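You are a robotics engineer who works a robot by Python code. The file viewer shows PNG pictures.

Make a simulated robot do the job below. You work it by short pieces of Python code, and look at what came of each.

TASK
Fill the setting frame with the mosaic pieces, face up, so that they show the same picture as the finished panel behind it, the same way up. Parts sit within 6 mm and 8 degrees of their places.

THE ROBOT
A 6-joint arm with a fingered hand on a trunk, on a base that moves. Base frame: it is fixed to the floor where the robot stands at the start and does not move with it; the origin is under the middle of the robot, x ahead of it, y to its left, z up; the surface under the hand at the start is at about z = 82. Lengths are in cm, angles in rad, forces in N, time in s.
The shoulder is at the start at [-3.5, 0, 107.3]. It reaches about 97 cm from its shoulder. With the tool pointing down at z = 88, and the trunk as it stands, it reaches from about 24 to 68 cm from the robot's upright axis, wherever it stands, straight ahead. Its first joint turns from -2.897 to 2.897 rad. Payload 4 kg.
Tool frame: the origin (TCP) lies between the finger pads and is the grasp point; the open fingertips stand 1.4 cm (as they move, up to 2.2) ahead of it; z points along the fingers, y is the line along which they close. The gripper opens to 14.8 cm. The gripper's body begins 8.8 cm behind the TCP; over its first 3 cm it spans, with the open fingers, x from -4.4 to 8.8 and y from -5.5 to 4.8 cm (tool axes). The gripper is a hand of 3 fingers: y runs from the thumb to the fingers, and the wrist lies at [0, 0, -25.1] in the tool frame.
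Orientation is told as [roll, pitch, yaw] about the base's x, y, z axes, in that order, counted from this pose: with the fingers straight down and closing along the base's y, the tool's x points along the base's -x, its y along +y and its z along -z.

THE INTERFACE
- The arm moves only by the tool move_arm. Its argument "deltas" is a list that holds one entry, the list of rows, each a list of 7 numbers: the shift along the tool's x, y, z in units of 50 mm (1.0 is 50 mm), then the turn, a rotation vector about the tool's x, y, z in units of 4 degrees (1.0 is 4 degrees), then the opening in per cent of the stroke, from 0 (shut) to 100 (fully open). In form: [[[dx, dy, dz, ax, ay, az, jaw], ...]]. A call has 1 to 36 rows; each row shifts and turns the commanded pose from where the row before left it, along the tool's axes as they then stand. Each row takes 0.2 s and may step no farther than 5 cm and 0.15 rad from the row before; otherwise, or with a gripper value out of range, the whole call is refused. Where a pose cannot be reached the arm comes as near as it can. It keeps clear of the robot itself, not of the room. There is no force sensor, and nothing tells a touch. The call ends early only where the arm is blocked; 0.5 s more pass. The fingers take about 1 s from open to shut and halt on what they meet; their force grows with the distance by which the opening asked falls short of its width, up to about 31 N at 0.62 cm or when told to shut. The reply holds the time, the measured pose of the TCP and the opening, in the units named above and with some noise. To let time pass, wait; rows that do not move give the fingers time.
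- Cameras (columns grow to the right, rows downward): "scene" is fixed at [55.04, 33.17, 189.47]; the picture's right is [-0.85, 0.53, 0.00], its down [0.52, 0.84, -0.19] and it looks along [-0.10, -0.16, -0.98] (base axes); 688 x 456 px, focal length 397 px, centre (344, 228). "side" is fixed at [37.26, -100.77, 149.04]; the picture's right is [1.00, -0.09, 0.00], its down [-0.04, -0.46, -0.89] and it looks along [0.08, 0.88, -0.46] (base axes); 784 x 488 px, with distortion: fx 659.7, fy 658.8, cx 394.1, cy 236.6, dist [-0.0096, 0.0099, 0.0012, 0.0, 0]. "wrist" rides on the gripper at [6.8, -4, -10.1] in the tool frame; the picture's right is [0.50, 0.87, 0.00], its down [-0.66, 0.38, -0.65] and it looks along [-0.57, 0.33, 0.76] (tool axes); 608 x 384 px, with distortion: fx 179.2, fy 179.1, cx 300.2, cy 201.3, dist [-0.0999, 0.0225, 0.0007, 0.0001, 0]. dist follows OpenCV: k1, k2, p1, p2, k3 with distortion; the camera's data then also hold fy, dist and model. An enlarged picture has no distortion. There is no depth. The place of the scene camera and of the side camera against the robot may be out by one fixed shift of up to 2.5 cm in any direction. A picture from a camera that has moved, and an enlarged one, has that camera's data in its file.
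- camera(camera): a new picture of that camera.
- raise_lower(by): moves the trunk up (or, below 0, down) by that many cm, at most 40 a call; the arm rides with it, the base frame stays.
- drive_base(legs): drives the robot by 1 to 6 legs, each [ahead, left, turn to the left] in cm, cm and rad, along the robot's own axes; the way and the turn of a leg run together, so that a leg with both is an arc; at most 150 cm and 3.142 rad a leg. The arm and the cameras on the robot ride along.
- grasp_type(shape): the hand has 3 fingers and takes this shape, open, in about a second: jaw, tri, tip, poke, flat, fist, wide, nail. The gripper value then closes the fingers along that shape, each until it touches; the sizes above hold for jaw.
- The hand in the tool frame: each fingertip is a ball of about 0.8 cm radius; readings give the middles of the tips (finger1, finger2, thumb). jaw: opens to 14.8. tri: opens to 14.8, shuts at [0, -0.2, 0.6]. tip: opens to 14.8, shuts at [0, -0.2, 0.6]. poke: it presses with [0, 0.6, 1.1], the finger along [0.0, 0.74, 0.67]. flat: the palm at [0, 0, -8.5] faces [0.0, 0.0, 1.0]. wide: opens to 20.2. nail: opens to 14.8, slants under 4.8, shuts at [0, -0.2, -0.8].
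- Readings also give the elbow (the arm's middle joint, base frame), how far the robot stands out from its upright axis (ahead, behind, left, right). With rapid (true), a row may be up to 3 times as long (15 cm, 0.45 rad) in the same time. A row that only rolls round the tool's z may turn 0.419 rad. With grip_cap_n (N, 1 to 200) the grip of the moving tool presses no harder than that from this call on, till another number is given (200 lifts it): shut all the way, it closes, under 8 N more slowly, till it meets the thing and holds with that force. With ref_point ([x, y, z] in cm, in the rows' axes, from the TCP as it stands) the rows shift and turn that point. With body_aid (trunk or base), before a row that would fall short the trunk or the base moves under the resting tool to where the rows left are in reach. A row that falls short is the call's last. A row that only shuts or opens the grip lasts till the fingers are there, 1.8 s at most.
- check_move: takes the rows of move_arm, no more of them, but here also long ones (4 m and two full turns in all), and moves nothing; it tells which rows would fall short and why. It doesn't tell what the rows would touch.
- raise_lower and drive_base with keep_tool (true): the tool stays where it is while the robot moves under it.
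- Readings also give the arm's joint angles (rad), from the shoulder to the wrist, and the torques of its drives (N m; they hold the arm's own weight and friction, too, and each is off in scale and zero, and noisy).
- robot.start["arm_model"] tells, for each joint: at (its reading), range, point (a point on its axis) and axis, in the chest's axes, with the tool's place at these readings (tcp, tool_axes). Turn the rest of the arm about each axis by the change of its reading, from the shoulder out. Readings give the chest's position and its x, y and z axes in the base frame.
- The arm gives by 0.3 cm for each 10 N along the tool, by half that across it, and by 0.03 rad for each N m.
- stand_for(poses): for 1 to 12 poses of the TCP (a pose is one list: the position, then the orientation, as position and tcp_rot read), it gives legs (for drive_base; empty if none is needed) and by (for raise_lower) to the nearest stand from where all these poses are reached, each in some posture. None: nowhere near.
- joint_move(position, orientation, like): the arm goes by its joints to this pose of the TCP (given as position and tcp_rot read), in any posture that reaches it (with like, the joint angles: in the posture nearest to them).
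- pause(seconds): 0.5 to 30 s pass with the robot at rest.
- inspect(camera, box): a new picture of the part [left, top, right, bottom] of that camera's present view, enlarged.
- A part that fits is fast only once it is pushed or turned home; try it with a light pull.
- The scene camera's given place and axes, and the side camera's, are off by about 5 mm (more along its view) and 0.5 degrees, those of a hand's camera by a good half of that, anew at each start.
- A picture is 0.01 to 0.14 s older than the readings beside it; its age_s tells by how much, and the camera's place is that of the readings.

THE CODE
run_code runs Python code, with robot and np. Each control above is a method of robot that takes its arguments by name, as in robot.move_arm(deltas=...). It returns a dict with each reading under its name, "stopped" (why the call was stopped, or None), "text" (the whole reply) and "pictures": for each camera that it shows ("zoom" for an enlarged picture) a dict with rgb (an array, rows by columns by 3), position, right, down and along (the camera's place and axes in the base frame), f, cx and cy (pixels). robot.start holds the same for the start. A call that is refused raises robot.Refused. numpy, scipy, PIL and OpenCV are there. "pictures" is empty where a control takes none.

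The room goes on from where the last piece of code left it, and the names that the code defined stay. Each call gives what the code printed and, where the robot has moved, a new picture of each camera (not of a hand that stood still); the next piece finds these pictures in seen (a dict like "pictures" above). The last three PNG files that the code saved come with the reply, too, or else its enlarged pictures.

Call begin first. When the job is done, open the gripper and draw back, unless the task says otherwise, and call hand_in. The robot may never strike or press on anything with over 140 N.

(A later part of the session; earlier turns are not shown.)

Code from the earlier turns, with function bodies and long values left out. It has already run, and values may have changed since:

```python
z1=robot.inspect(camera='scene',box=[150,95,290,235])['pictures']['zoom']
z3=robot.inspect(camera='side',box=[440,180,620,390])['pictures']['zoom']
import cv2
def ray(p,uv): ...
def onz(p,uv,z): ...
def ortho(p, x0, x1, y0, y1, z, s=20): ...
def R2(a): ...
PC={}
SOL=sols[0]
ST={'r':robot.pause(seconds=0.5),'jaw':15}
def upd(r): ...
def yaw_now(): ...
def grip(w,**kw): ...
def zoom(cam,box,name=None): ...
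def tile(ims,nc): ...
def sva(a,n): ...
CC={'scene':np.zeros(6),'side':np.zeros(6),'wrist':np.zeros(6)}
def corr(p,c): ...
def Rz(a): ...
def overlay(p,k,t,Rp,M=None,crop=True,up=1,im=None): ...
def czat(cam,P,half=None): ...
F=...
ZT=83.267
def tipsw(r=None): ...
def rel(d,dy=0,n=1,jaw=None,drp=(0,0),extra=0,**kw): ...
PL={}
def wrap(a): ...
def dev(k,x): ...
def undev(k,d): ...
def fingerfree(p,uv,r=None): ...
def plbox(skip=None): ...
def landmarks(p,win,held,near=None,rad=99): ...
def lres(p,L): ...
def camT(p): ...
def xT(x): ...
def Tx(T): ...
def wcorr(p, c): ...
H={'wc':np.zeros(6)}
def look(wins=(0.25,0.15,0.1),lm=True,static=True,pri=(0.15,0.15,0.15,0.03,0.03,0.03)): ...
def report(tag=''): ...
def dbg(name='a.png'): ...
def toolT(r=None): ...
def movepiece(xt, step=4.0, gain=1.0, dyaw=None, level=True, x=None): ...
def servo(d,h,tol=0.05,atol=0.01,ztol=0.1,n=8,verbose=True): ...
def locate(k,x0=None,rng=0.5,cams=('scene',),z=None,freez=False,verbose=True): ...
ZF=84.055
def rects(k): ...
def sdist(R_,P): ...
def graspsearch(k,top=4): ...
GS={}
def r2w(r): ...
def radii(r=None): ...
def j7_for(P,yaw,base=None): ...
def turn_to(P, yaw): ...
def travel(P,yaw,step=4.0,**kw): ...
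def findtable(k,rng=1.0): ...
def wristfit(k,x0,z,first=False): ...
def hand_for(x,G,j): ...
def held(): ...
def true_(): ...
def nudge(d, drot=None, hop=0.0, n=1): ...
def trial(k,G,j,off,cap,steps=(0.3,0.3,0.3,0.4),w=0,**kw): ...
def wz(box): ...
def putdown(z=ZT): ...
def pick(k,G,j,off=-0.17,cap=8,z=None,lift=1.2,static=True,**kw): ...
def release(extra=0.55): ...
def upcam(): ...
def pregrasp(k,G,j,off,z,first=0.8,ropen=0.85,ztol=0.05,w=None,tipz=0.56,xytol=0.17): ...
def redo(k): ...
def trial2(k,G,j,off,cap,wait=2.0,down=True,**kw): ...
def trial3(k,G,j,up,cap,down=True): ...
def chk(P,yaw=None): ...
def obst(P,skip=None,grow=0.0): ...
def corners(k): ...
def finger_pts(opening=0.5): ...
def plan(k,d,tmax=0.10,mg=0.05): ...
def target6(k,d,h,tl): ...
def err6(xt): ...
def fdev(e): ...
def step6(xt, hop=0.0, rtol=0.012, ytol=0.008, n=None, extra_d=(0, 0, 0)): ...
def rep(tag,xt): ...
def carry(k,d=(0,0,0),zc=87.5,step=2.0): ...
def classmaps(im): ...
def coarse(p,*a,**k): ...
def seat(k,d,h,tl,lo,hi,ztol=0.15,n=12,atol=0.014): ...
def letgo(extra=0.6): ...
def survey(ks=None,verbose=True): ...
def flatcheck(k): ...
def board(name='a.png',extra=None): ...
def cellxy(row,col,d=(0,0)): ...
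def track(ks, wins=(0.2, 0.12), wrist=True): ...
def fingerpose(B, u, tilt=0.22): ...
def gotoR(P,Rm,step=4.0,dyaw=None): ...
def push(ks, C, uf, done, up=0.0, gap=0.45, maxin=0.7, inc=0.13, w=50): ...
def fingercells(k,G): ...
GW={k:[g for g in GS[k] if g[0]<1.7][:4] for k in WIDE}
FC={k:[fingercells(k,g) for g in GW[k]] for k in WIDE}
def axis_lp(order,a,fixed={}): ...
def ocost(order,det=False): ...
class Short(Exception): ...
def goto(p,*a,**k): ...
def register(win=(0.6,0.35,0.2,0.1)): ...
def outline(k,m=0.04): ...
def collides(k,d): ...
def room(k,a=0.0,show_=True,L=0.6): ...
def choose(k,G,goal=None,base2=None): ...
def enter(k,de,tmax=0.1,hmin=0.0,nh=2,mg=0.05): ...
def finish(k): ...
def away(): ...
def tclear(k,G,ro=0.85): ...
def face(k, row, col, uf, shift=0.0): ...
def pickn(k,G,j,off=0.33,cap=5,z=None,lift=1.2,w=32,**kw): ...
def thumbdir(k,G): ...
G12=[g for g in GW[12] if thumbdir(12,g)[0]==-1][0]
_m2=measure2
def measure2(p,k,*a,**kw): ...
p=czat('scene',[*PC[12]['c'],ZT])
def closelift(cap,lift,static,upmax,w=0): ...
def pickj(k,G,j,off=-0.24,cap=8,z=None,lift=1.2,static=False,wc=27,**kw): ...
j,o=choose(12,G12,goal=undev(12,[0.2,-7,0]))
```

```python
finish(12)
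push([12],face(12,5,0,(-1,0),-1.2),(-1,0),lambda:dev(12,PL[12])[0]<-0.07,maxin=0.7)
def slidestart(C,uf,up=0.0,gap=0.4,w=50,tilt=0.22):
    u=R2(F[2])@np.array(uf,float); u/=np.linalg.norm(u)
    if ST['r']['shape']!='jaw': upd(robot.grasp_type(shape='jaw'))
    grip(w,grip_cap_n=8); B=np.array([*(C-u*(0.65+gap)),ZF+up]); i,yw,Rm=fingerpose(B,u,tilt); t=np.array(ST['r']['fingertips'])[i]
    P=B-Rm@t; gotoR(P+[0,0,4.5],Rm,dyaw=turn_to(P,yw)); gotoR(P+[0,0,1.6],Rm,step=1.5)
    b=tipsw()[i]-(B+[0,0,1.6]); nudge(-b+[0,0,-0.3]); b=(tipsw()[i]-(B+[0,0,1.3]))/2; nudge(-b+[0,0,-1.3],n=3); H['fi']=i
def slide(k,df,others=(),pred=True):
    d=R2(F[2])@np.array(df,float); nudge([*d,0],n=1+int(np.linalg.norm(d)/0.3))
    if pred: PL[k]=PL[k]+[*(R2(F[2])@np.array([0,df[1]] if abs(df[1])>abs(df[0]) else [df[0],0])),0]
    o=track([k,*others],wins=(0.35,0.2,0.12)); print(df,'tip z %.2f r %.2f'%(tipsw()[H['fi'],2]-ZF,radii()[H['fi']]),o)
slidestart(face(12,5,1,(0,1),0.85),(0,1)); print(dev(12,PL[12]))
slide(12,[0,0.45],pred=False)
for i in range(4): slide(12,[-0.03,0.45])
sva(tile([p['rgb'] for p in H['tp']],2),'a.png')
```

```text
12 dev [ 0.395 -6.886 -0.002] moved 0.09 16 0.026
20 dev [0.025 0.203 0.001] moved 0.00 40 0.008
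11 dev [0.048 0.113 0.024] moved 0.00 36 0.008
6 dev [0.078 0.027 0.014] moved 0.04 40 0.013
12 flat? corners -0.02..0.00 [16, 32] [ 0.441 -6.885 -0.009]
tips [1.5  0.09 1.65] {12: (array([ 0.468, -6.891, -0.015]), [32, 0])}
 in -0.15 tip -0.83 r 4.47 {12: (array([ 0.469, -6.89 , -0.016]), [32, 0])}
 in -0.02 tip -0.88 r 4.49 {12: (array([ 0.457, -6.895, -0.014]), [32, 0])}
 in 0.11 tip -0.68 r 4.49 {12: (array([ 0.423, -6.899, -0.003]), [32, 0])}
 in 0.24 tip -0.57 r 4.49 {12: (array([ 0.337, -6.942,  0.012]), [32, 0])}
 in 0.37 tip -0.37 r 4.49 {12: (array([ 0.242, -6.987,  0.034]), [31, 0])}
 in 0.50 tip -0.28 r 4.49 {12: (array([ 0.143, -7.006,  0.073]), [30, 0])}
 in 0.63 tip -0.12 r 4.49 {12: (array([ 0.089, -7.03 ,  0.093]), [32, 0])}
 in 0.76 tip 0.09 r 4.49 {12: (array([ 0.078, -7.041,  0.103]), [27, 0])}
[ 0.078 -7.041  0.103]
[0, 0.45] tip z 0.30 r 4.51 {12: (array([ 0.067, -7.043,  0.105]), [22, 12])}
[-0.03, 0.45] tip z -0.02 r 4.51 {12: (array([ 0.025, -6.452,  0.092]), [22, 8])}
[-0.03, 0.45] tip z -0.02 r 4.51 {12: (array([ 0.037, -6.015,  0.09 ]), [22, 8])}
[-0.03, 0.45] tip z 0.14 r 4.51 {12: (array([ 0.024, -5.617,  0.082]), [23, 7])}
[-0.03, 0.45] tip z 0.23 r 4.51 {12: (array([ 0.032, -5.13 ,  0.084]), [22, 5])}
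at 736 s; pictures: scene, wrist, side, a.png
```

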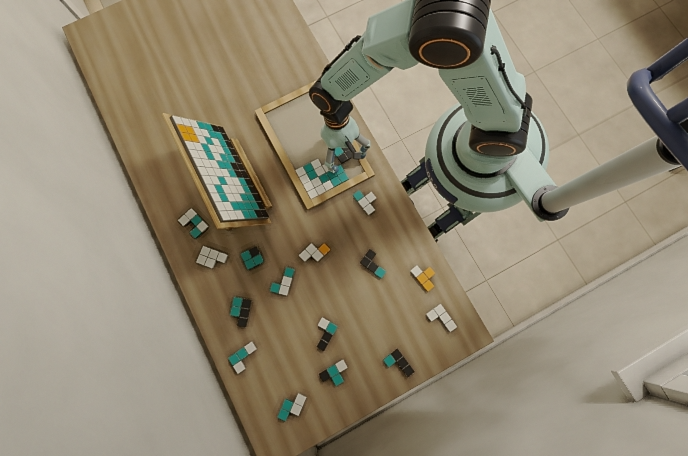

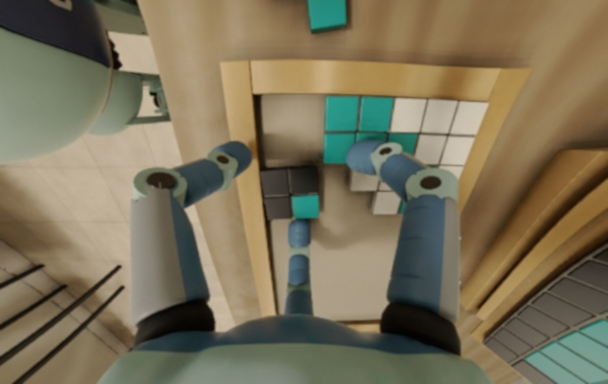

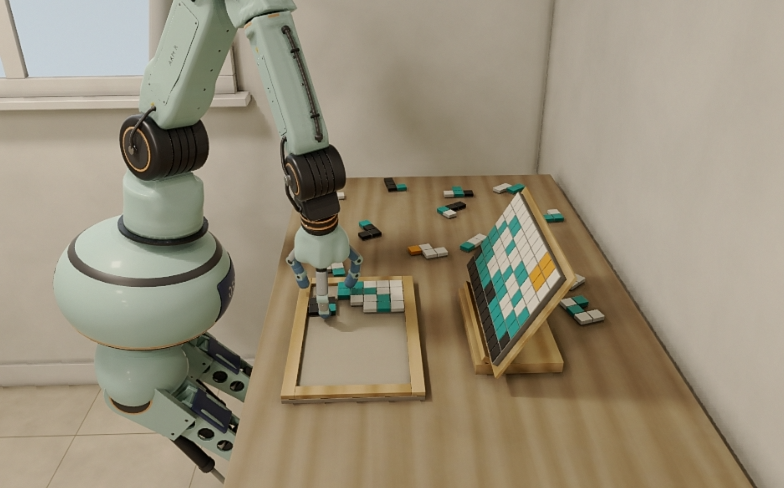

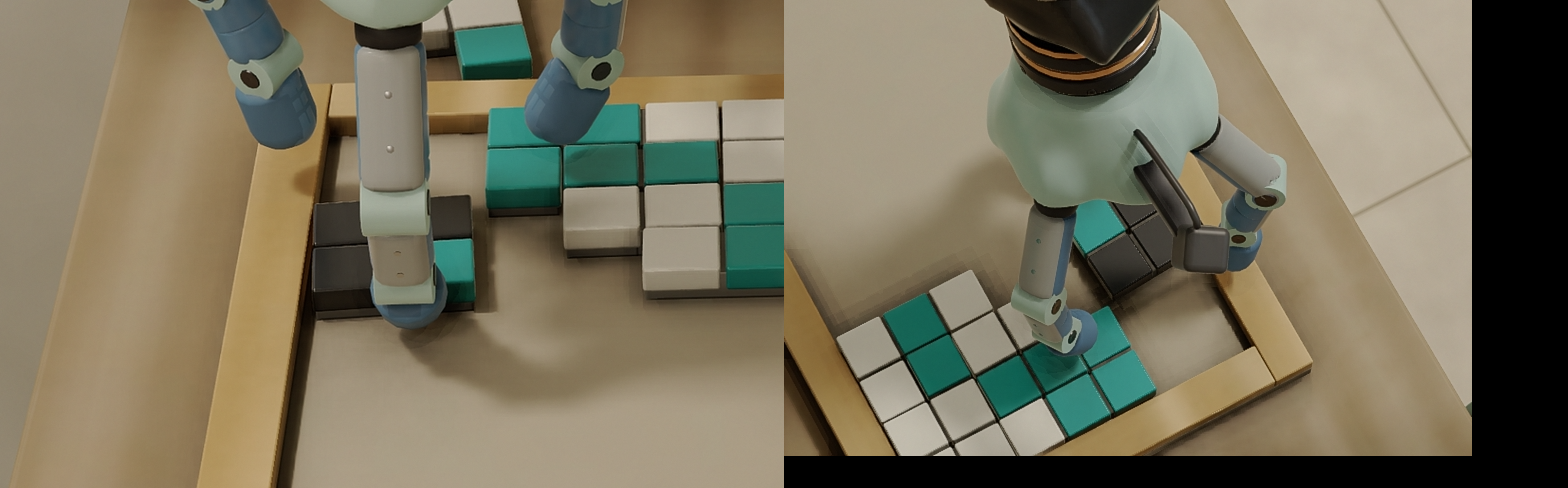

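```python
for i in range(14):
    rem=0.06-dev(12,PL[12])[1]
    if rem<0.08: break
    s=min(0.5,max(rem-0.1,0.13)); slide(12,[-0.08 if dev(12,PL[12])[2]>0.03 else 0,s],others=(6,))
nudge([*(R2(F[2])@[0,-0.5]),0]); rel([0,0,3.5],n=3); away(); survey(); board()
```

```text
[-0.08, 0.5] tip z 0.27 r 4.51 {12: (array([-0.063, -4.67 ,  0.059]), [18, 5]), 6: (array([0.077, 0.008, 0.015]), [37, 35])}
[-0.08, 0.5] tip z 0.16 r 4.51 {12: (array([-0.09 , -4.263,  0.042]), [19, 3]), 6: (array([0.078, 0.007, 0.015]), [37, 34])}
[-0.08, 0.5] tip z 0.20 r 4.51 {12: (array([-0.115, -3.65 ,  0.023]), [20, 4]), 6: (array([0.082, 0.004, 0.016]), [40, 27])}
[0, 0.5] tip z 0.24 r 4.51 {12: (array([-0.118, -3.304,  0.015]), [21, 6]), 6: (array([ 0.074, -0.006,  0.016]), [41, 24])}
[0, 0.5] tip z 0.13 r 4.51 {12: (array([-0.133, -2.712,  0.006]), [20, 5]), 6: (array([0.079, 0.009, 0.014]), [42, 27])}
[0, 0.5] tip z 0.11 r 4.51 {12: (array([-0.111, -2.128,  0.019]), [20, 4]), 6: (array([0.078, 0.014, 0.013]), [44, 28])}
[0, 0.5] tip z 0.06 r 4.49 {12: (array([-0.145, -1.609,  0.001]), [20, 6]), 6: (array([0.081, 0.011, 0.015]), [44, 23])}
[0, 0.5] tip z 0.22 r 4.43 {12: (array([-0.123, -1.23 ,  0.014]), [21, 6]), 6: (array([0.077, 0.008, 0.016]), [44, 22])}
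[0, 0.5] tip z 0.10 r 4.49 {12: (array([-0.091, -0.687,  0.036]), [18, 2]), 6: (array([0.083, 0.007, 0.014]), [44, 19])}
[-0.08, 0.5] tip z 0.09 r 4.49 {12: (array([-0.123, -0.143,  0.01 ]), [20, 5]), 6: (array([0.084, 0.006, 0.016]), [44, 20])}
[0, 0.13] tip z 0.06 r 4.49 {12: (array([-0.111,  0.002,  0.009]), [21, 5]), 6: (array([0.083, 0.006, 0.016]), [44, 20])}
20 dev [0.025 0.204 0.001] moved 0.00 40 0.008
15 dev [-0.004  0.109 -0.004] moved 0.01 52 0.014
11 dev [0.048 0.112 0.024] moved 0.00 36 0.007
6 dev [0.055 0.028 0.012] moved 0.04 44 0.023
12 dev [-0.137  0.021  0.006] moved 0.03 23 0.010
at 748 s; pictures: scene, wrist, side, a.png
```

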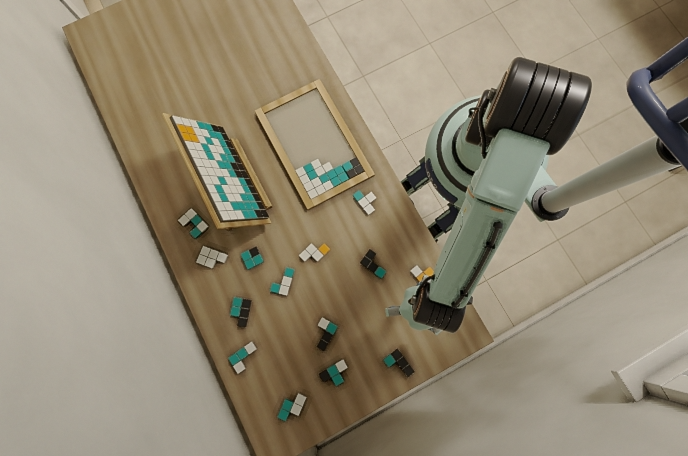

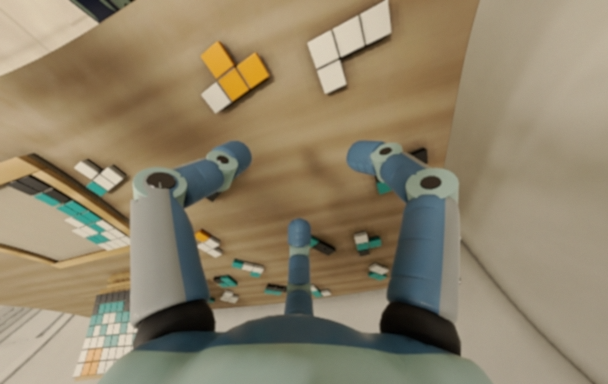

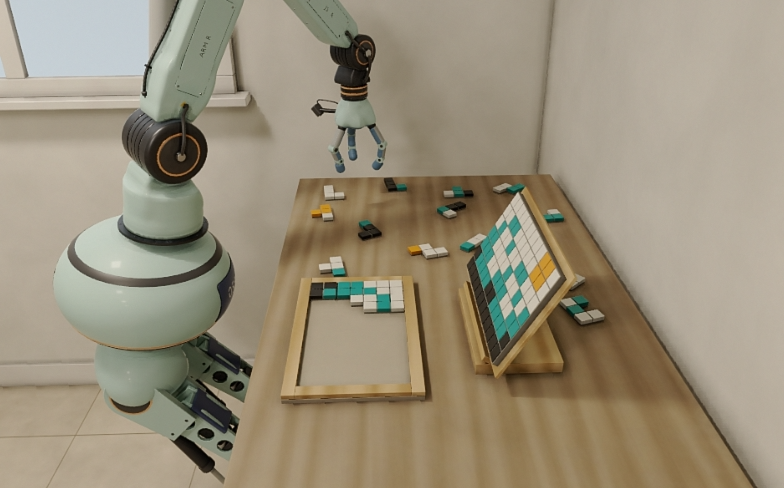

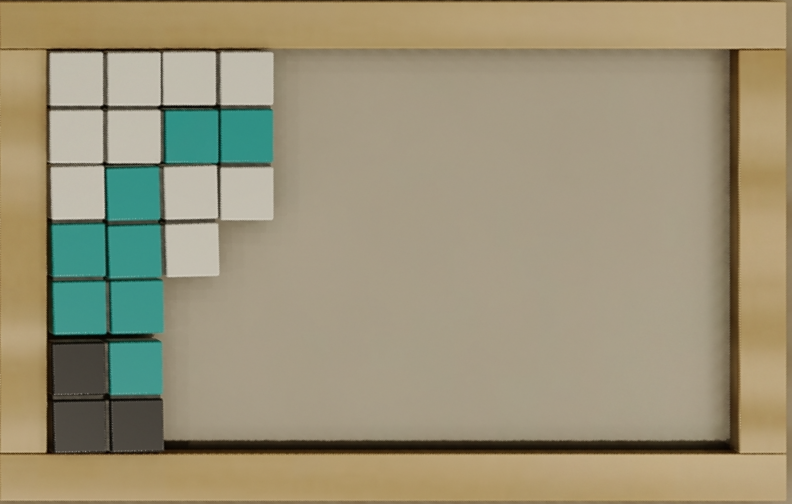

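```python
def tri(pa,ua,pb,ub):
    A=np.zeros((3,3)); b=np.zeros(3)
    for p,u in((pa,ua),(pb,ub)):
        d=ray(p,[u])[0]; d/=np.linalg.norm(d); Q=np.eye(3)-np.outer(d,d); A+=Q; b+=Q@p['position']
    return np.linalg.solve(A,b)
a_,b_=corr(z1,CC['scene']),corr(z3,CC['side'])
print('top left',tri(a_,(337,435),b_,(382,16)),'top right',tri(a_,(157,59),b_,(501,228)))
print('foot',onz(b_,[[468,445],[265,450]],82.25),onz(b_,[[468,420]],84))
print('low left',onz(a_,[[511,417]],84.5))
goto([45,35,97],yaw_now())
r=upd(robot.drive_base(legs=[[6.5,7,0]])); print(r['robot x, y, heading'],r['stands out'],r['text'][:200])
zoom('side',[100,200,360,362],'a.png')
for k in (1,2,3,4,5): print(k,findtable(k),PC[k]['c'],[(g[2],hand_for(np.array([*PC[k]['c'],PC[k]['a']]),g,0)[0].round(1),np.linalg.norm(hand_for(np.array([*PC[k]['c'],PC[k]['a']]),g,0)[0]-np.array(r['robot x, y, heading'][:2])+[3.5,0]).round(1)) for g in GS[k][:4]])
```

```text
top left [ 70.644   4.214 101.886] top right [ 68.76  -27.106 101.93 ]
foot [[ 70.733 -22.36   82.25 ]
 [ 57.244 -21.513  82.25 ]] [[ 70.668 -21.944  84.   ]]
low left [[60.975  4.485 84.5  ]]
[16.52, 25.02, 0.003] [42.7, 30.2, 33.3, 26.0] clock: 750.8
position: [51.75, 42.42, 96.93]
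tcp_rot: [0.004, 0.002, -0.899]
width: 7.37
shape: jaw
fingertips: [[3.81, 2.17, 0.64], [-3.92, 2.18, 0.56], [-0.02, -4.47, 0.54]]
joint angles: [-0.449, 0
1 True [79.912 47.278] [(60, array([81.3, 46.7]), np.float64(71.6)), (0, array([78.5, 47.9]), np.float64(69.4)), (35, array([79.2, 46.8]), np.float64(69.6)), (95, array([80.7, 47.8]), np.float64(71.4))]
2 True [84.696 30.252] [(10, array([86. , 29.9]), np.float64(73.2)), (25, array([86.5, 30.3]), np.float64(73.7)), (60, array([83.9, 30.7]), np.float64(71.1)), (115, array([85.4, 29.6]), np.float64(72.6))]
3 True [79.214 20.087] [(20, array([78.9, 19.9]), np.float64(66.1)), (100, array([80. , 21.1]), np.float64(67.1)), (60, array([79.1, 19.3]), np.float64(66.3)), (35, array([79.1, 19.2]), np.float64(66.3))]
4 True [79.378  3.632] [(20, array([79.5,  3.3]), np.float64(70.0)), (100, array([78.5,  4.6]), np.float64(68.6)), (60, array([80.1,  3.3]), np.float64(70.5)), (35, array([80.3,  3.3]), np.float64(70.7))]
5 True [78.832 -7.022] [(35, array([79.3, -7.3]), np.float64(73.8)), (85, array([79.1, -6.5]), np.float64(73.3)), (50, array([79.9, -7.5]), np.float64(74.3)), (70, array([79.5, -6.1]), np.float64(73.5))]
at 751 s; pictures: scene, wrist, side, a.png
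```

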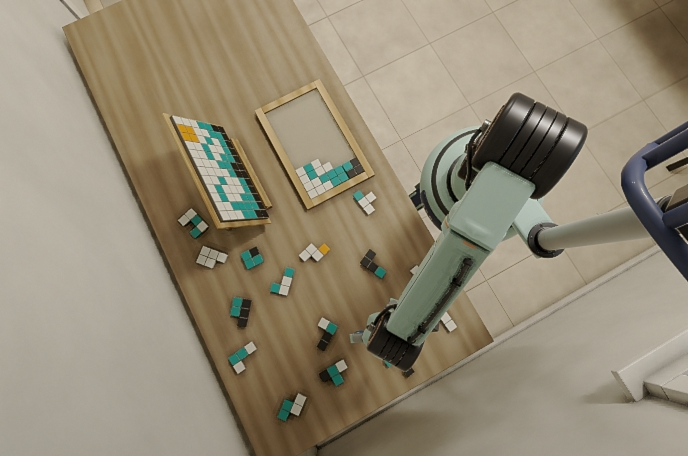

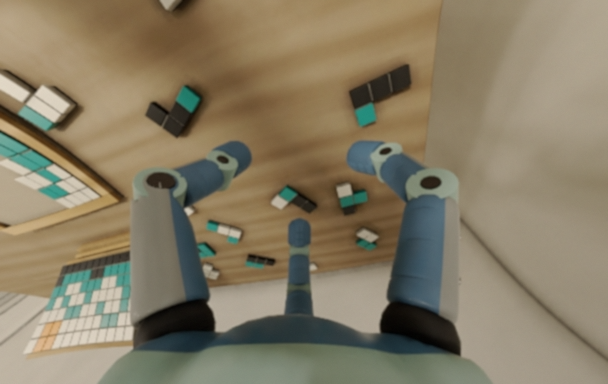

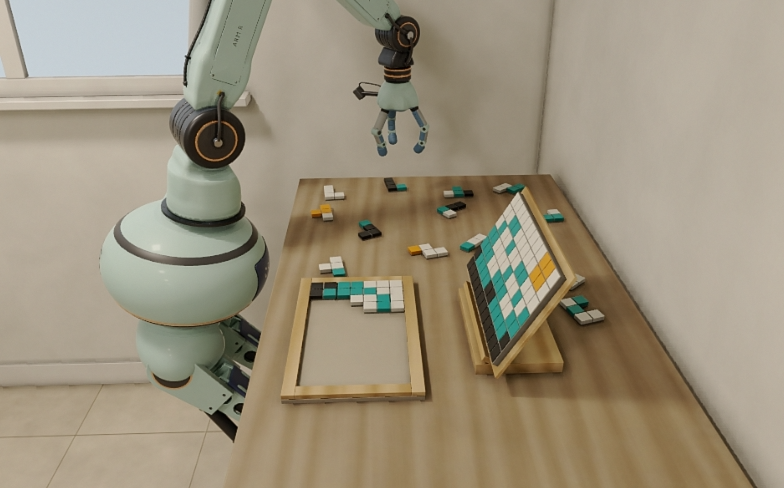

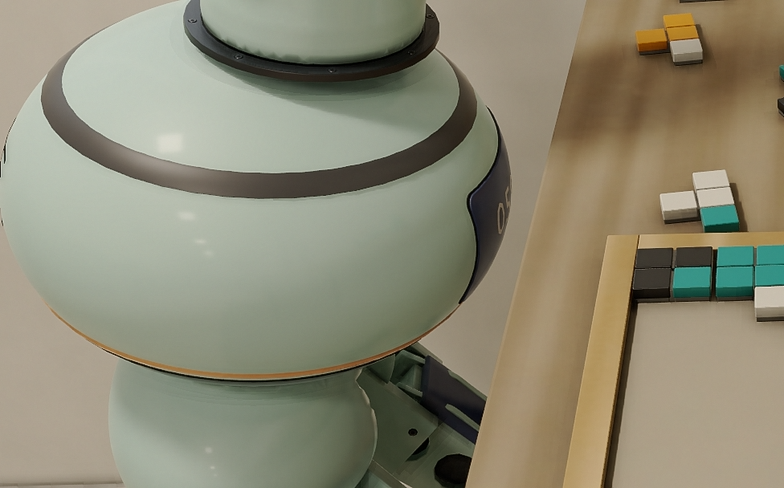

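```python
G1=GS[1][1]; j,o=choose(1,G1); print(G1,j,o); room(1)
if pickn(1,G1,j,off=0.28,w=34):
    carry(1,(-0.2,-0.25,0)); h,tl=enter(1,[-0.15,-0.2,0],tmax=0.05,nh=1); dbg()
```

```text
(np.float64(2.0439049586777), array([-0.8,  1.3]), 0, array([2.68, 2.08, 2.32]), array([ 0., 30.,  0.]), array([False, False, False]), array([1.39 , 1.571, 1.3  ])) 2 [(0, 2.17, -1.63, 2.92, -0.75), (1, -2.02, 0.46, 0.82, -2.84), (2, 0.08, 2.56, -1.27, 1.35)]
1 room x -0.60..0.10  y -0.60..0.05 best -0.15 -0.2
pre 6 [79.822 47.367  0.605 83.156] err [-0.018  0.028 -0.05 ] radii [3.342 3.278 3.31 ]
held [79.594 47.218 84.369 -0.012  0.058  0.666] up [0.177 0.458 0.158] r [1.72  2.094 2.55 ] slip [ 0.009  0.028 -0.102 -0.022  0.043  0.011] [(45, 0.009)]
over dev [-0.166 -0.042  0.007] h 1.89 (1.73..2.05) tilt [-0.022  0.083] slip [ 0. -0.  0.] c [0.   0.06 0.14] [(39, 0.008), (13, 0.022), (26, 0.009), (57, 0.019), (79, 0.028)]
 up [0.133 0.49  0.251] joints [0.834, 0.356, 0.0, 2.18, 0.093, 0.579, 1.316]
plan h 0.49 slope [0.05 0.01] corners 0.32..0.66
hover err [-0.074 -0.092 -0.11   0.008] tilt [-0.002 -0.011] slip [ 0.01 -0.04  0.01 -0.   -0.01  0.01] r [1.72 2.13 2.55] [(41, 0.01), (14, 0.025), (31, 0.011), (62, 0.015), (89, 0.026)]
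hover err [ 0.073 -0.075 -0.276  0.009] tilt [-0.008 -0.004] slip [-0.    0.   -0.01 -0.01  0.01 -0.  ] r [1.72 2.13 2.55] [(41, 0.009), (16, 0.018), (31, 0.014), (60, 0.017), (76, 0.027)]
down err [ 0.034 -0.033 -0.154 -0.004] tilt [ 0.002 -0.017] slip [ 0.01  0.01  0.    0.01 -0.02 -0.  ] r [1.72 2.13 2.55] [(41, 0.008), (14, 0.026), (24, 0.016), (59, 0.016), (78, 0.023)]
at 778 s; pictures: scene, wrist, side, a.png
```

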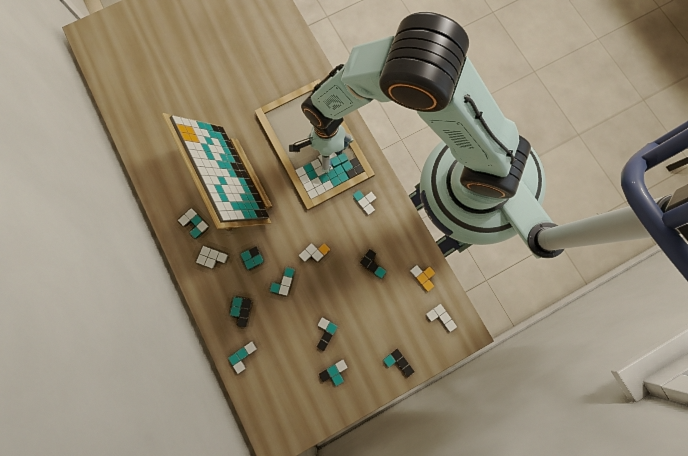

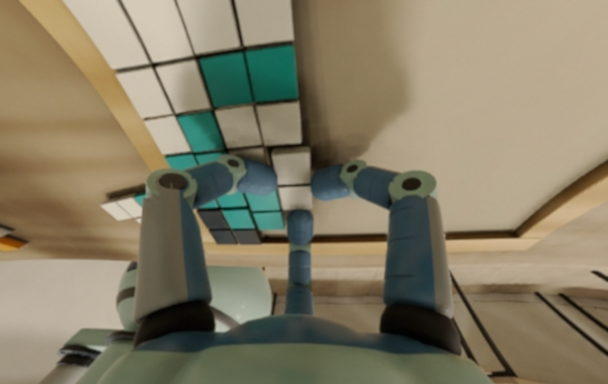

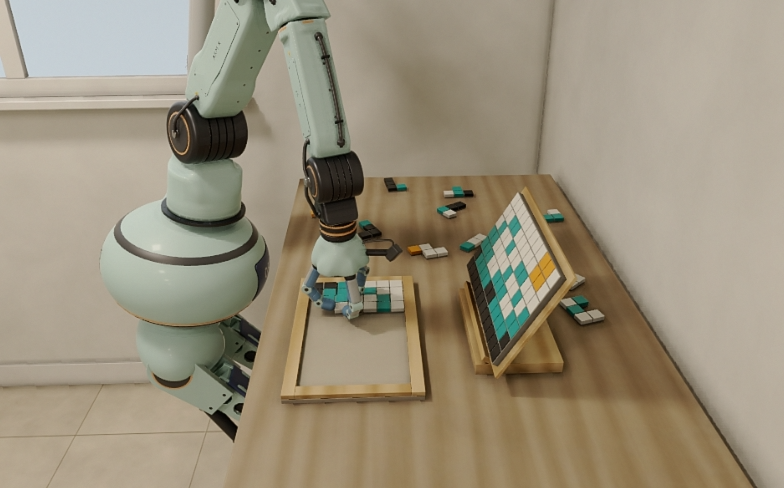

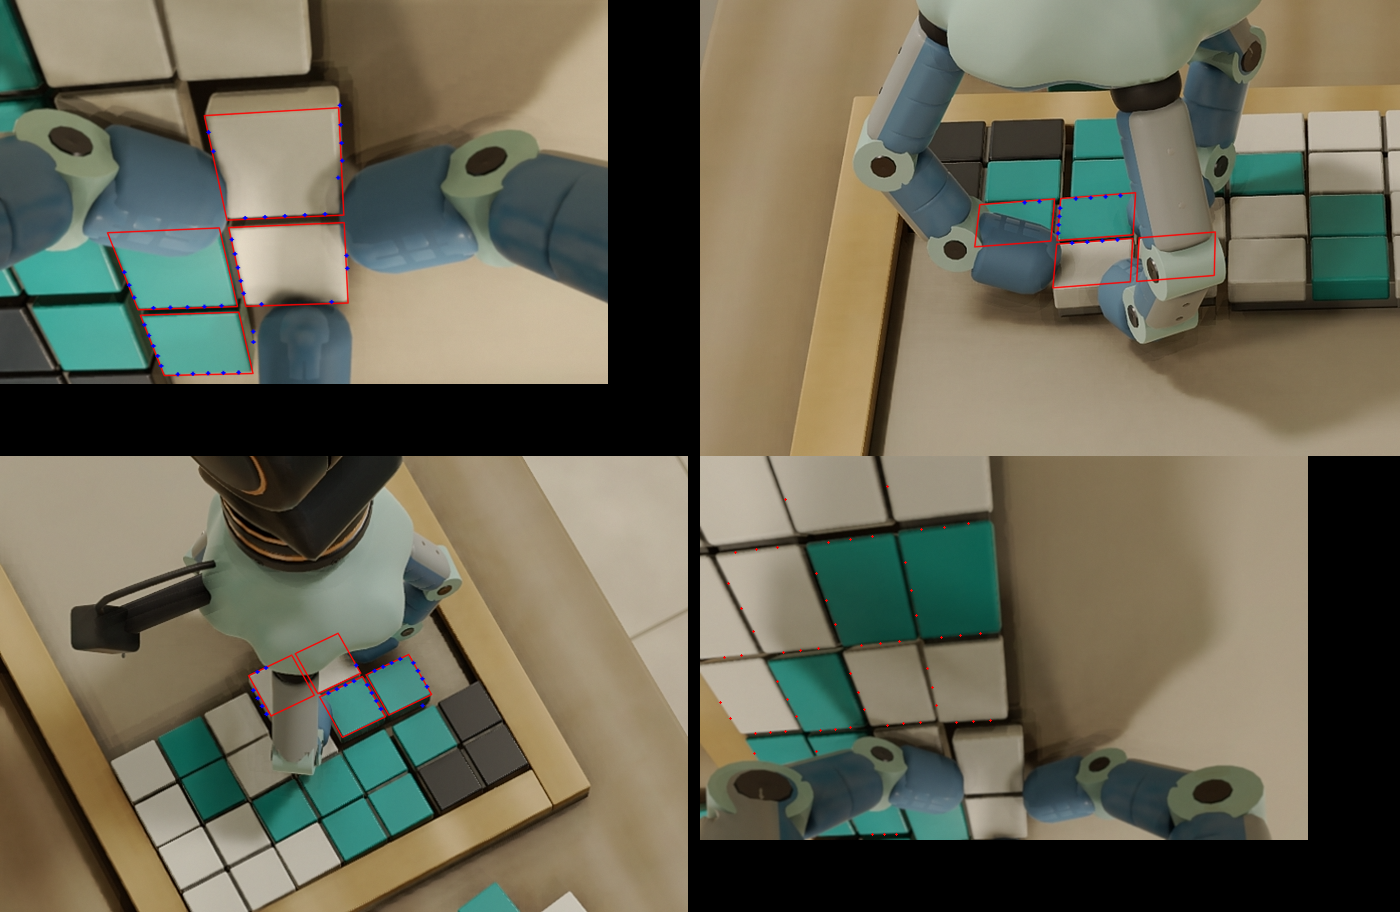

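```python
ok=seat(1,np.array([0.05,0.02,0]),h,tl,[-0.02,-0.06],[0.3,0.3],atol=0.025,n=5); print(ok)
finish(1); room(3)
```

```text
seat err [ 0.041 -0.029 -0.129 -0.006] tilt [-0.002 -0.01 ] slip [-0.03 -0.   -0.05  0.01  0.   -0.  ] r [1.72 2.13 2.55] [(40, 0.008), (15, 0.034), (23, 0.012), (56, 0.018), (94, 0.033)]
True
1 dev [ 0.088 -0.061 -0.019] moved 0.05 36 0.005
20 dev [0.041 0.2   0.   ] moved 0.02 40 0.009
15 dev [-0.001  0.107 -0.003] moved 0.00 52 0.014
11 dev [0.057 0.112 0.022] moved 0.01 36 0.009
6 dev [0.053 0.024 0.014] moved 0.00 43 0.023
12 dev [-0.139  0.015  0.004] moved 0.01 23 0.007
1 flat? corners -0.02..0.03 [43, 50] [ 0.085 -0.056 -0.016]
3 room x -0.10..0.10  y -0.60..0.05 best 0.0 -0.4
at 785 s; pictures: scene, wrist, side, a.png
```

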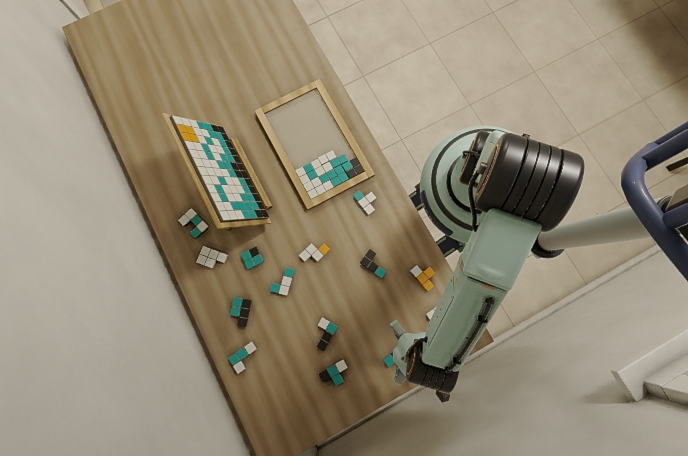

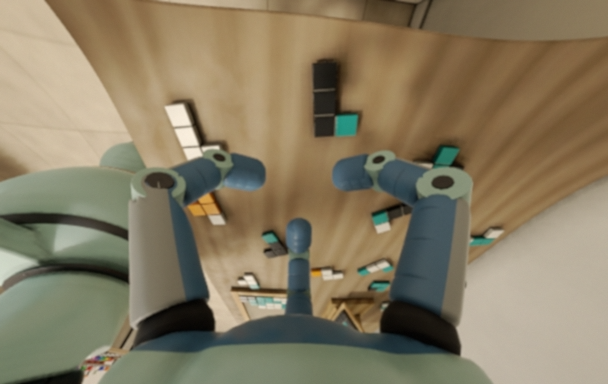

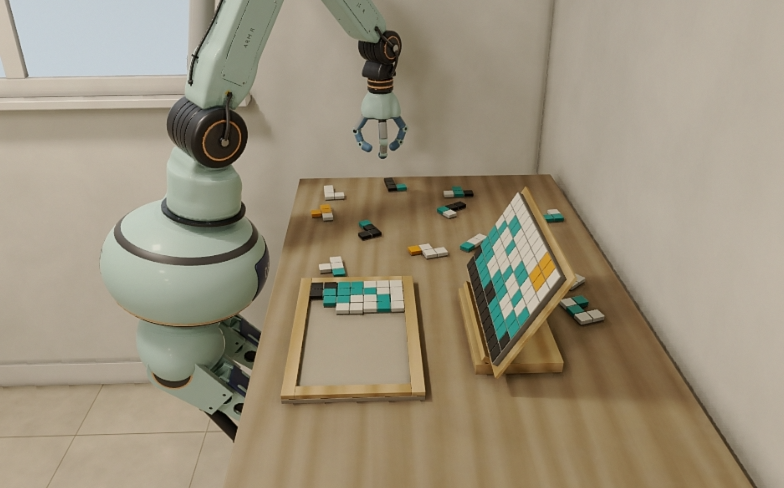

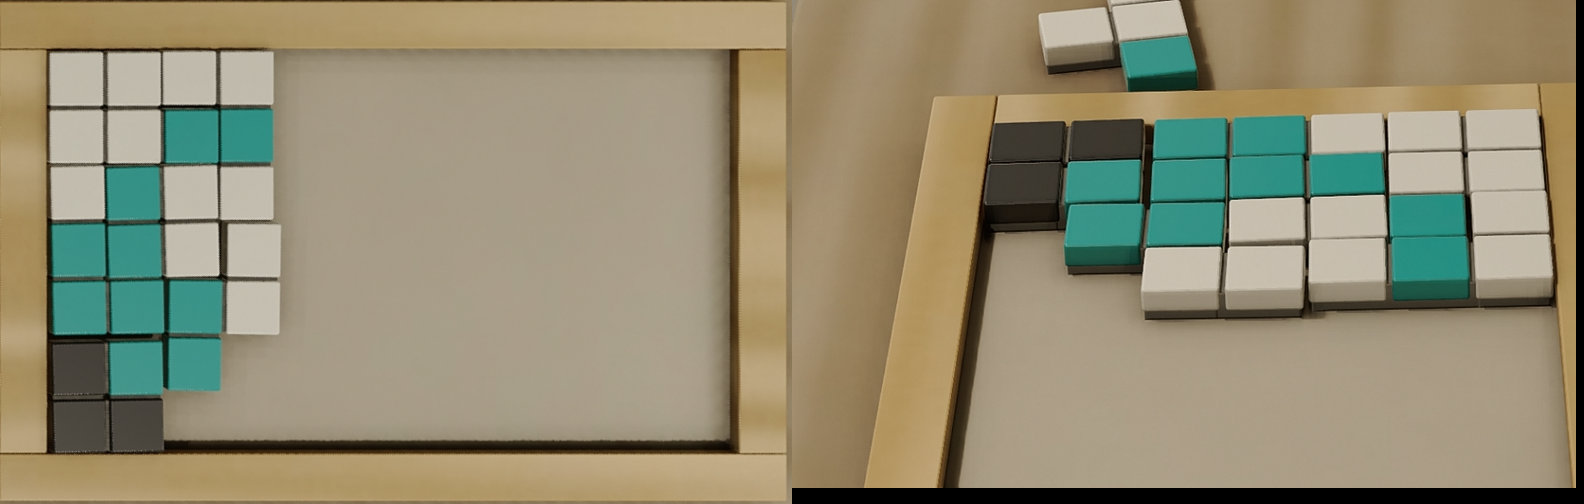

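```python
G3=GS[3][0]; de=[0.15,-3.4,0]; j,o=choose(3,G3,goal=undev(3,de)); print(j,o)
if pickj(3,G3,j):
    carry(3,de); h,tl=enter(3,de,tmax=0.1,nh=1); dbg()
```

```text
1 [(0, 1.2, 1.86, -2.81, 1.88), (1, -2.99, -2.33, 1.38, -0.21), (2, -0.89, -0.24, -0.72, -2.31)]
pre 4 [79.199 19.935 -0.714 83.126] err [-0.111 -0.093 -0.027] radii [4.541 4.5   4.461]
held [79.329 20.193 84.389 -0.007  0.018 -0.734] up [-0.327 -0.237 -0.266] r [3.666 2.951 3.14 ] slip [ 0.045 -0.004 -0.005 -0.003  0.009  0.015] [(38, 0.008)]
over dev [ 0.247 -3.245 -0.008] h 1.99 (1.94..2.04) tilt [0.015 0.014] slip [-0.   -0.   -0.01] c [0.03 0.07 0.04] [(36, 0.005), (27, 0.011), (16, 0.008), (55, 0.01), (66, 0.013)]
 up [-0.249 -0.275 -0.249] joints [1.038, 0.337, 0.0, 2.22, 0.293, 0.531, -0.552]
plan h 0.45 slope [-0.085  0.057] corners 0.07..0.83
hover err [ 0.01   0.057  0.037 -0.007] tilt [0.001 0.004] slip [-0. -0. -0. -0.  0. -0.] r [3.6  2.98 3.14] [(37, 0.005), (27, 0.009), (21, 0.011), (50, 0.01), (65, 0.013)]
hover err [ 0.095 -0.021 -0.047 -0.006] tilt [-0.001  0.   ] slip [-0.01 -0.01 -0.03 -0.   -0.01  0.  ] r [3.6  2.98 3.14] [(43, 0.003), (27, 0.008), (21, 0.009), (50, 0.01), (65, 0.013)]
down err [-0.025  0.05   0.066 -0.007] tilt [-0.013  0.009] slip [ 0.    0.04  0.07 -0.01  0.01 -0.  ] r [3.6  2.94 3.14] [(39, 0.004), (25, 0.011), (18, 0.015), (46, 0.011), (62, 0.014)]
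at 808 s; pictures: scene, wrist, side, a.png
```

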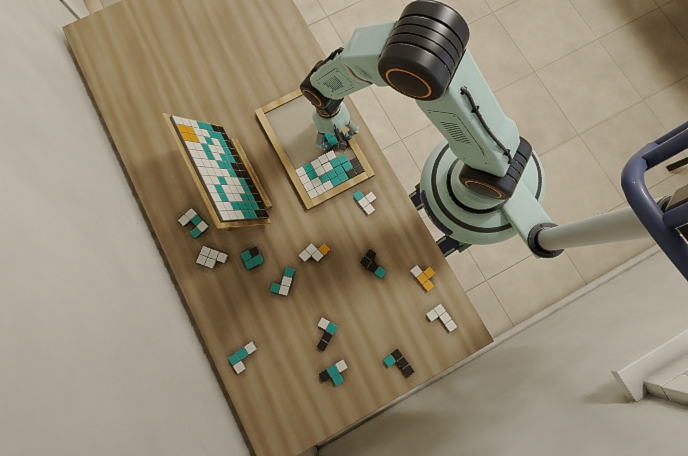

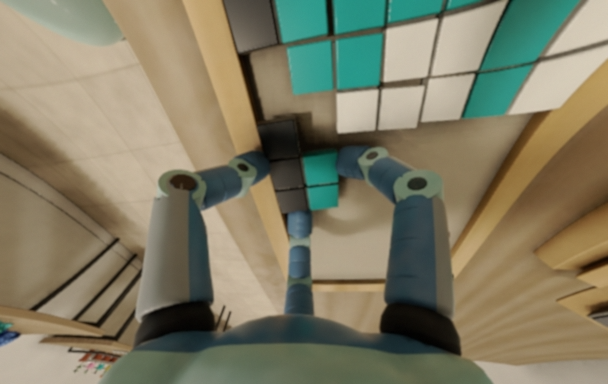

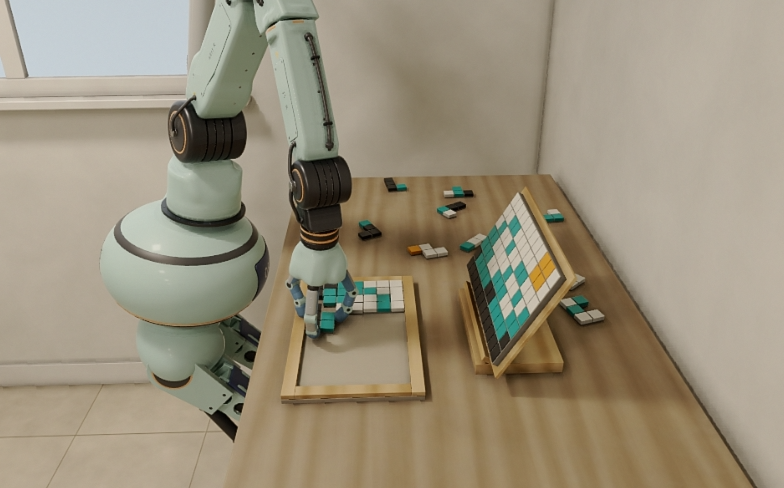

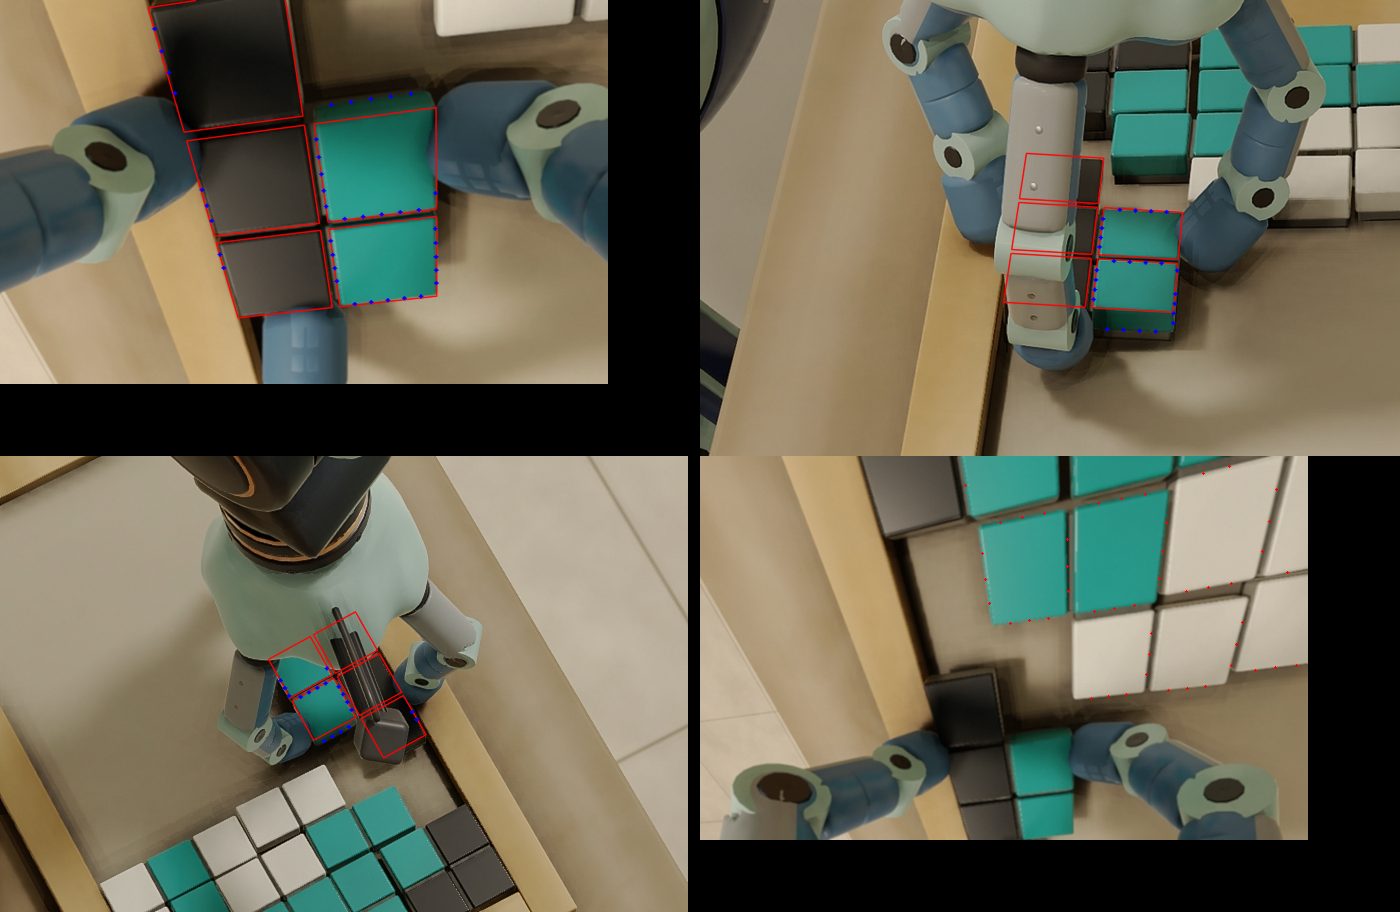

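```python
finish(3)
push([3],face(3,5,3,(-1,0),0.55),(-1,0),lambda:dev(3,PL[3])[0]<-0.08,maxin=0.6)
def slidehome(k,axis,sign,goal,others=(),side=0.0,n=16):
    d=[0,0]; d[axis]=0.45*sign; slide(k,d,pred=False,others=others); stall=0
    for i in range(n):
        a0=dev(k,PL[k])[axis]; rem=(goal-a0)*sign
        if rem<0.07: break
        s=min(0.45,max(rem-0.15,0.13)); d=[side,side]; d[axis]=s*sign; slide(k,d,others=others,pred=s>0.2)
        stall=stall+1 if (dev(k,PL[k])[axis]-a0)*sign<0.02 else 0
        if stall>=2 or (stall and s>0.4 and i>0): print('stalled'); break
    d=np.zeros(2); d[axis]=-0.5*sign; nudge([*(R2(F[2])@d),0]); rel([0,0,3.5],n=3)
slidestart(face(3,5,4,(0,1),1.0),(0,1))
slidehome(3,1,1,0.14,others=(1,12),side=-0.02)
away(); survey(); board()
```

```text
3 dev [ 0.067 -3.2   -0.026] moved 0.20 32 0.058
11 dev [0.057 0.112 0.022] moved 0.00 36 0.009
6 dev [0.051 0.027 0.012] moved 0.00 45 0.027
12 dev [-0.139  0.014  0.004] moved 0.00 23 0.004
1 dev [ 0.087 -0.062 -0.019] moved 0.00 36 0.005
3 flat? corners -0.05..0.06 [31, 39] [ 0.062 -3.216 -0.007]
tips [-0.    1.5   1.47] {3: (array([ 0.062, -3.229, -0.004]), [42, 12])}
 in -0.15 tip -0.73 r 4.49 {3: (array([ 0.108, -3.203, -0.028]), [38, 8])}
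 in -0.02 tip -0.62 r 4.60 {3: (array([-0.019, -3.223, -0.037]), [36, 8])}
 in 0.11 tip -0.63 r 4.59 {3: (array([-0.093, -3.229, -0.014]), [38, 13])}
[0, 0.45] tip z 0.24 r 4.50 {3: (array([-0.14 , -3.211,  0.004]), [30, 30]), 1: (array([ 0.09 , -0.06 , -0.015]), [29, 31]), 12: (array([-0.114, -0.02 ,  0.021]), [12, 24])}
[-0.02, 0.45] tip z 0.06 r 4.53 {3: (array([-0.147, -2.759,  0.005]), [30, 29]), 1: (array([ 0.093, -0.054, -0.014]), [30, 27]), 12: (array([-0.114, -0.012,  0.018]), [12, 23])}
[-0.02, 0.45] tip z 0.17 r 4.38 {3: (array([-0.145, -1.998,  0.006]), [30, 29]), 1: (array([ 0.093, -0.045, -0.011]), [34, 23]), 12: (array([-0.111,  0.001,  0.018]), [14, 23])}
[-0.02, 0.45] tip z 0.15 r 4.53 {3: (array([-0.134, -1.708,  0.008]), [31, 29]), 1: (array([ 0.091, -0.047, -0.011]), [38, 21]), 12: (array([-0.111, -0.002,  0.018]), [15, 23])}
[-0.02, 0.45] tip z -0.04 r 4.53 {3: (array([-0.146, -1.22 ,  0.006]), [30, 26]), 1: (array([ 0.082, -0.062, -0.011]), [40, 21]), 12: (array([-0.118, -0.014,  0.017]), [15, 23])}
[-0.02, 0.45] tip z -0.03 r 4.53 {3: (array([-0.148, -0.842,  0.003]), [30, 27]), 1: (array([ 0.086, -0.056, -0.008]), [38, 21]), 12: (array([-0.115, -0.014,  0.02 ]), [14, 23])}
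[-0.02, 0.45] tip z -0.07 r 4.49 {3: (array([-0.146, -0.217,  0.005]), [30, 25]), 1: (array([ 0.091, -0.051, -0.011]), [38, 18]), 12: (array([-0.115, -0.012,  0.023]), [15, 20])}
[-0.02, np.float64(0.20659160334613716)] tip z 0.05 r 4.62 {3: (array([-0.14 , -0.035,  0.007]), [30, 26]), 1: (array([ 0.09 , -0.046, -0.011]), [39, 17]), 12: (array([-0.117, -0.023,  0.025]), [14, 20])}
[-0.02, 0.13] tip z 0.03 r 4.62 {3: (array([-0.147,  0.052,  0.006]), [29, 24]), 1: (array([ 0.092, -0.037, -0.014]), [39, 16]), 12: (array([-0.124, -0.044,  0.037]), [14, 23])}
[-0.02, 0.13] tip z 0.03 r 4.62 {3: (array([-0.147,  0.051,  0.006]), [29, 24]), 1: (array([ 0.091, -0.038, -0.013]), [40, 17]), 12: (array([-0.124, -0.042,  0.037]), [14, 23])}
[-0.02, 0.13] tip z 0.14 r 4.62 {3: (array([-0.149,  0.092,  0.006]), [28, 24]), 1: (array([ 0.094, -0.018, -0.021]), [40, 17]), 12: (array([-0.125, -0.016,  0.031]), [15, 23])}
20 dev [0.041 0.2   0.   ] moved 0.00 40 0.009
15 dev [-0.001  0.108 -0.003] moved 0.00 52 0.014
11 dev [0.057 0.112 0.022] moved 0.00 36 0.009
6 dev [0.052 0.027 0.012] moved 0.00 45 0.026
12 dev [-0.136  0.032  0.004] moved 0.05 20 0.006
1 dev [ 0.066 -0.028 -0.026] moved 0.03 41 0.020
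3 dev [-0.146  0.112 -0.001] moved 0.02 40 0.005
at 844 s; pictures: scene, wrist, side, a.png
```

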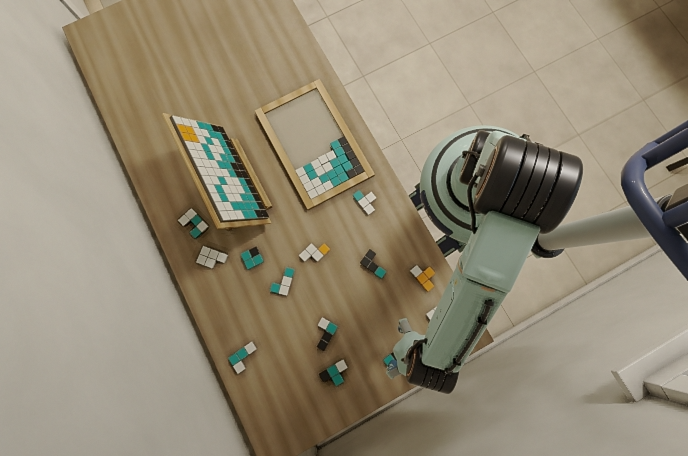

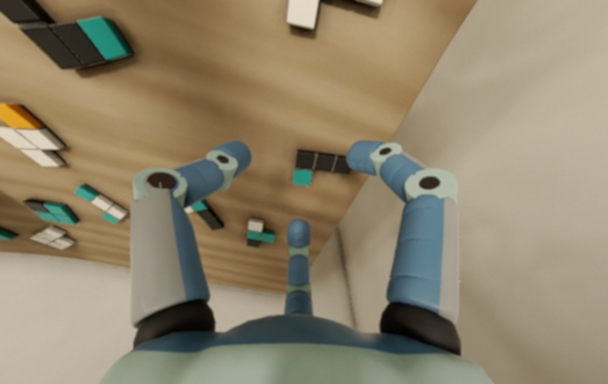

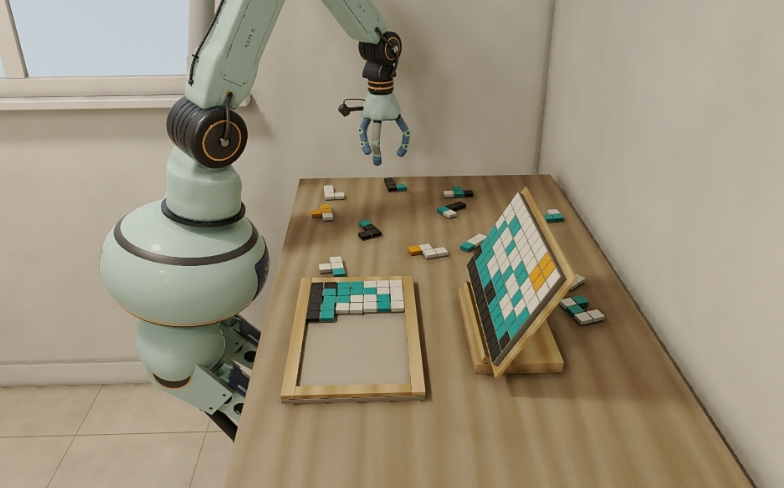

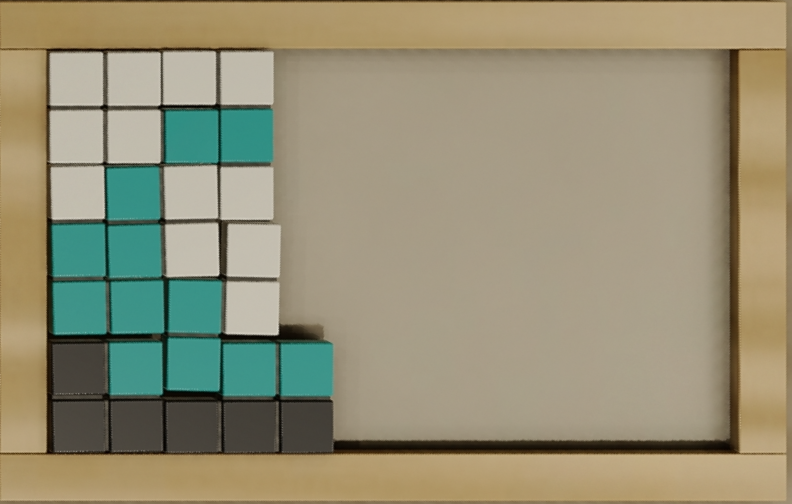

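```python
findtable(2); x2=np.array([*PC[2]['c'],PC[2]['a']]); print(x2, (corners(2)@R2(x2[2]).T+x2[:2]).max(0))
p=czat('scene',[88,30,83]); im,ok=ortho(p,78,98,20,40,82.25,s=25); 
for xx in range(80,98,2): cv2.putText(im,str(xx),(2,int((98-xx)*25)+4),0,0.4,(255,0,0)); cv2.line(im,(25,int((98-xx)*25)),(45,int((98-xx)*25)),(255,0,0))
sva(im,'a.png'); zoom('side',[500,160,630,240],'b.png')
```

```text
[84.696 30.252  0.05 ] [87.687 33.302]
at 844 s; pictures: a.png, b.png
```

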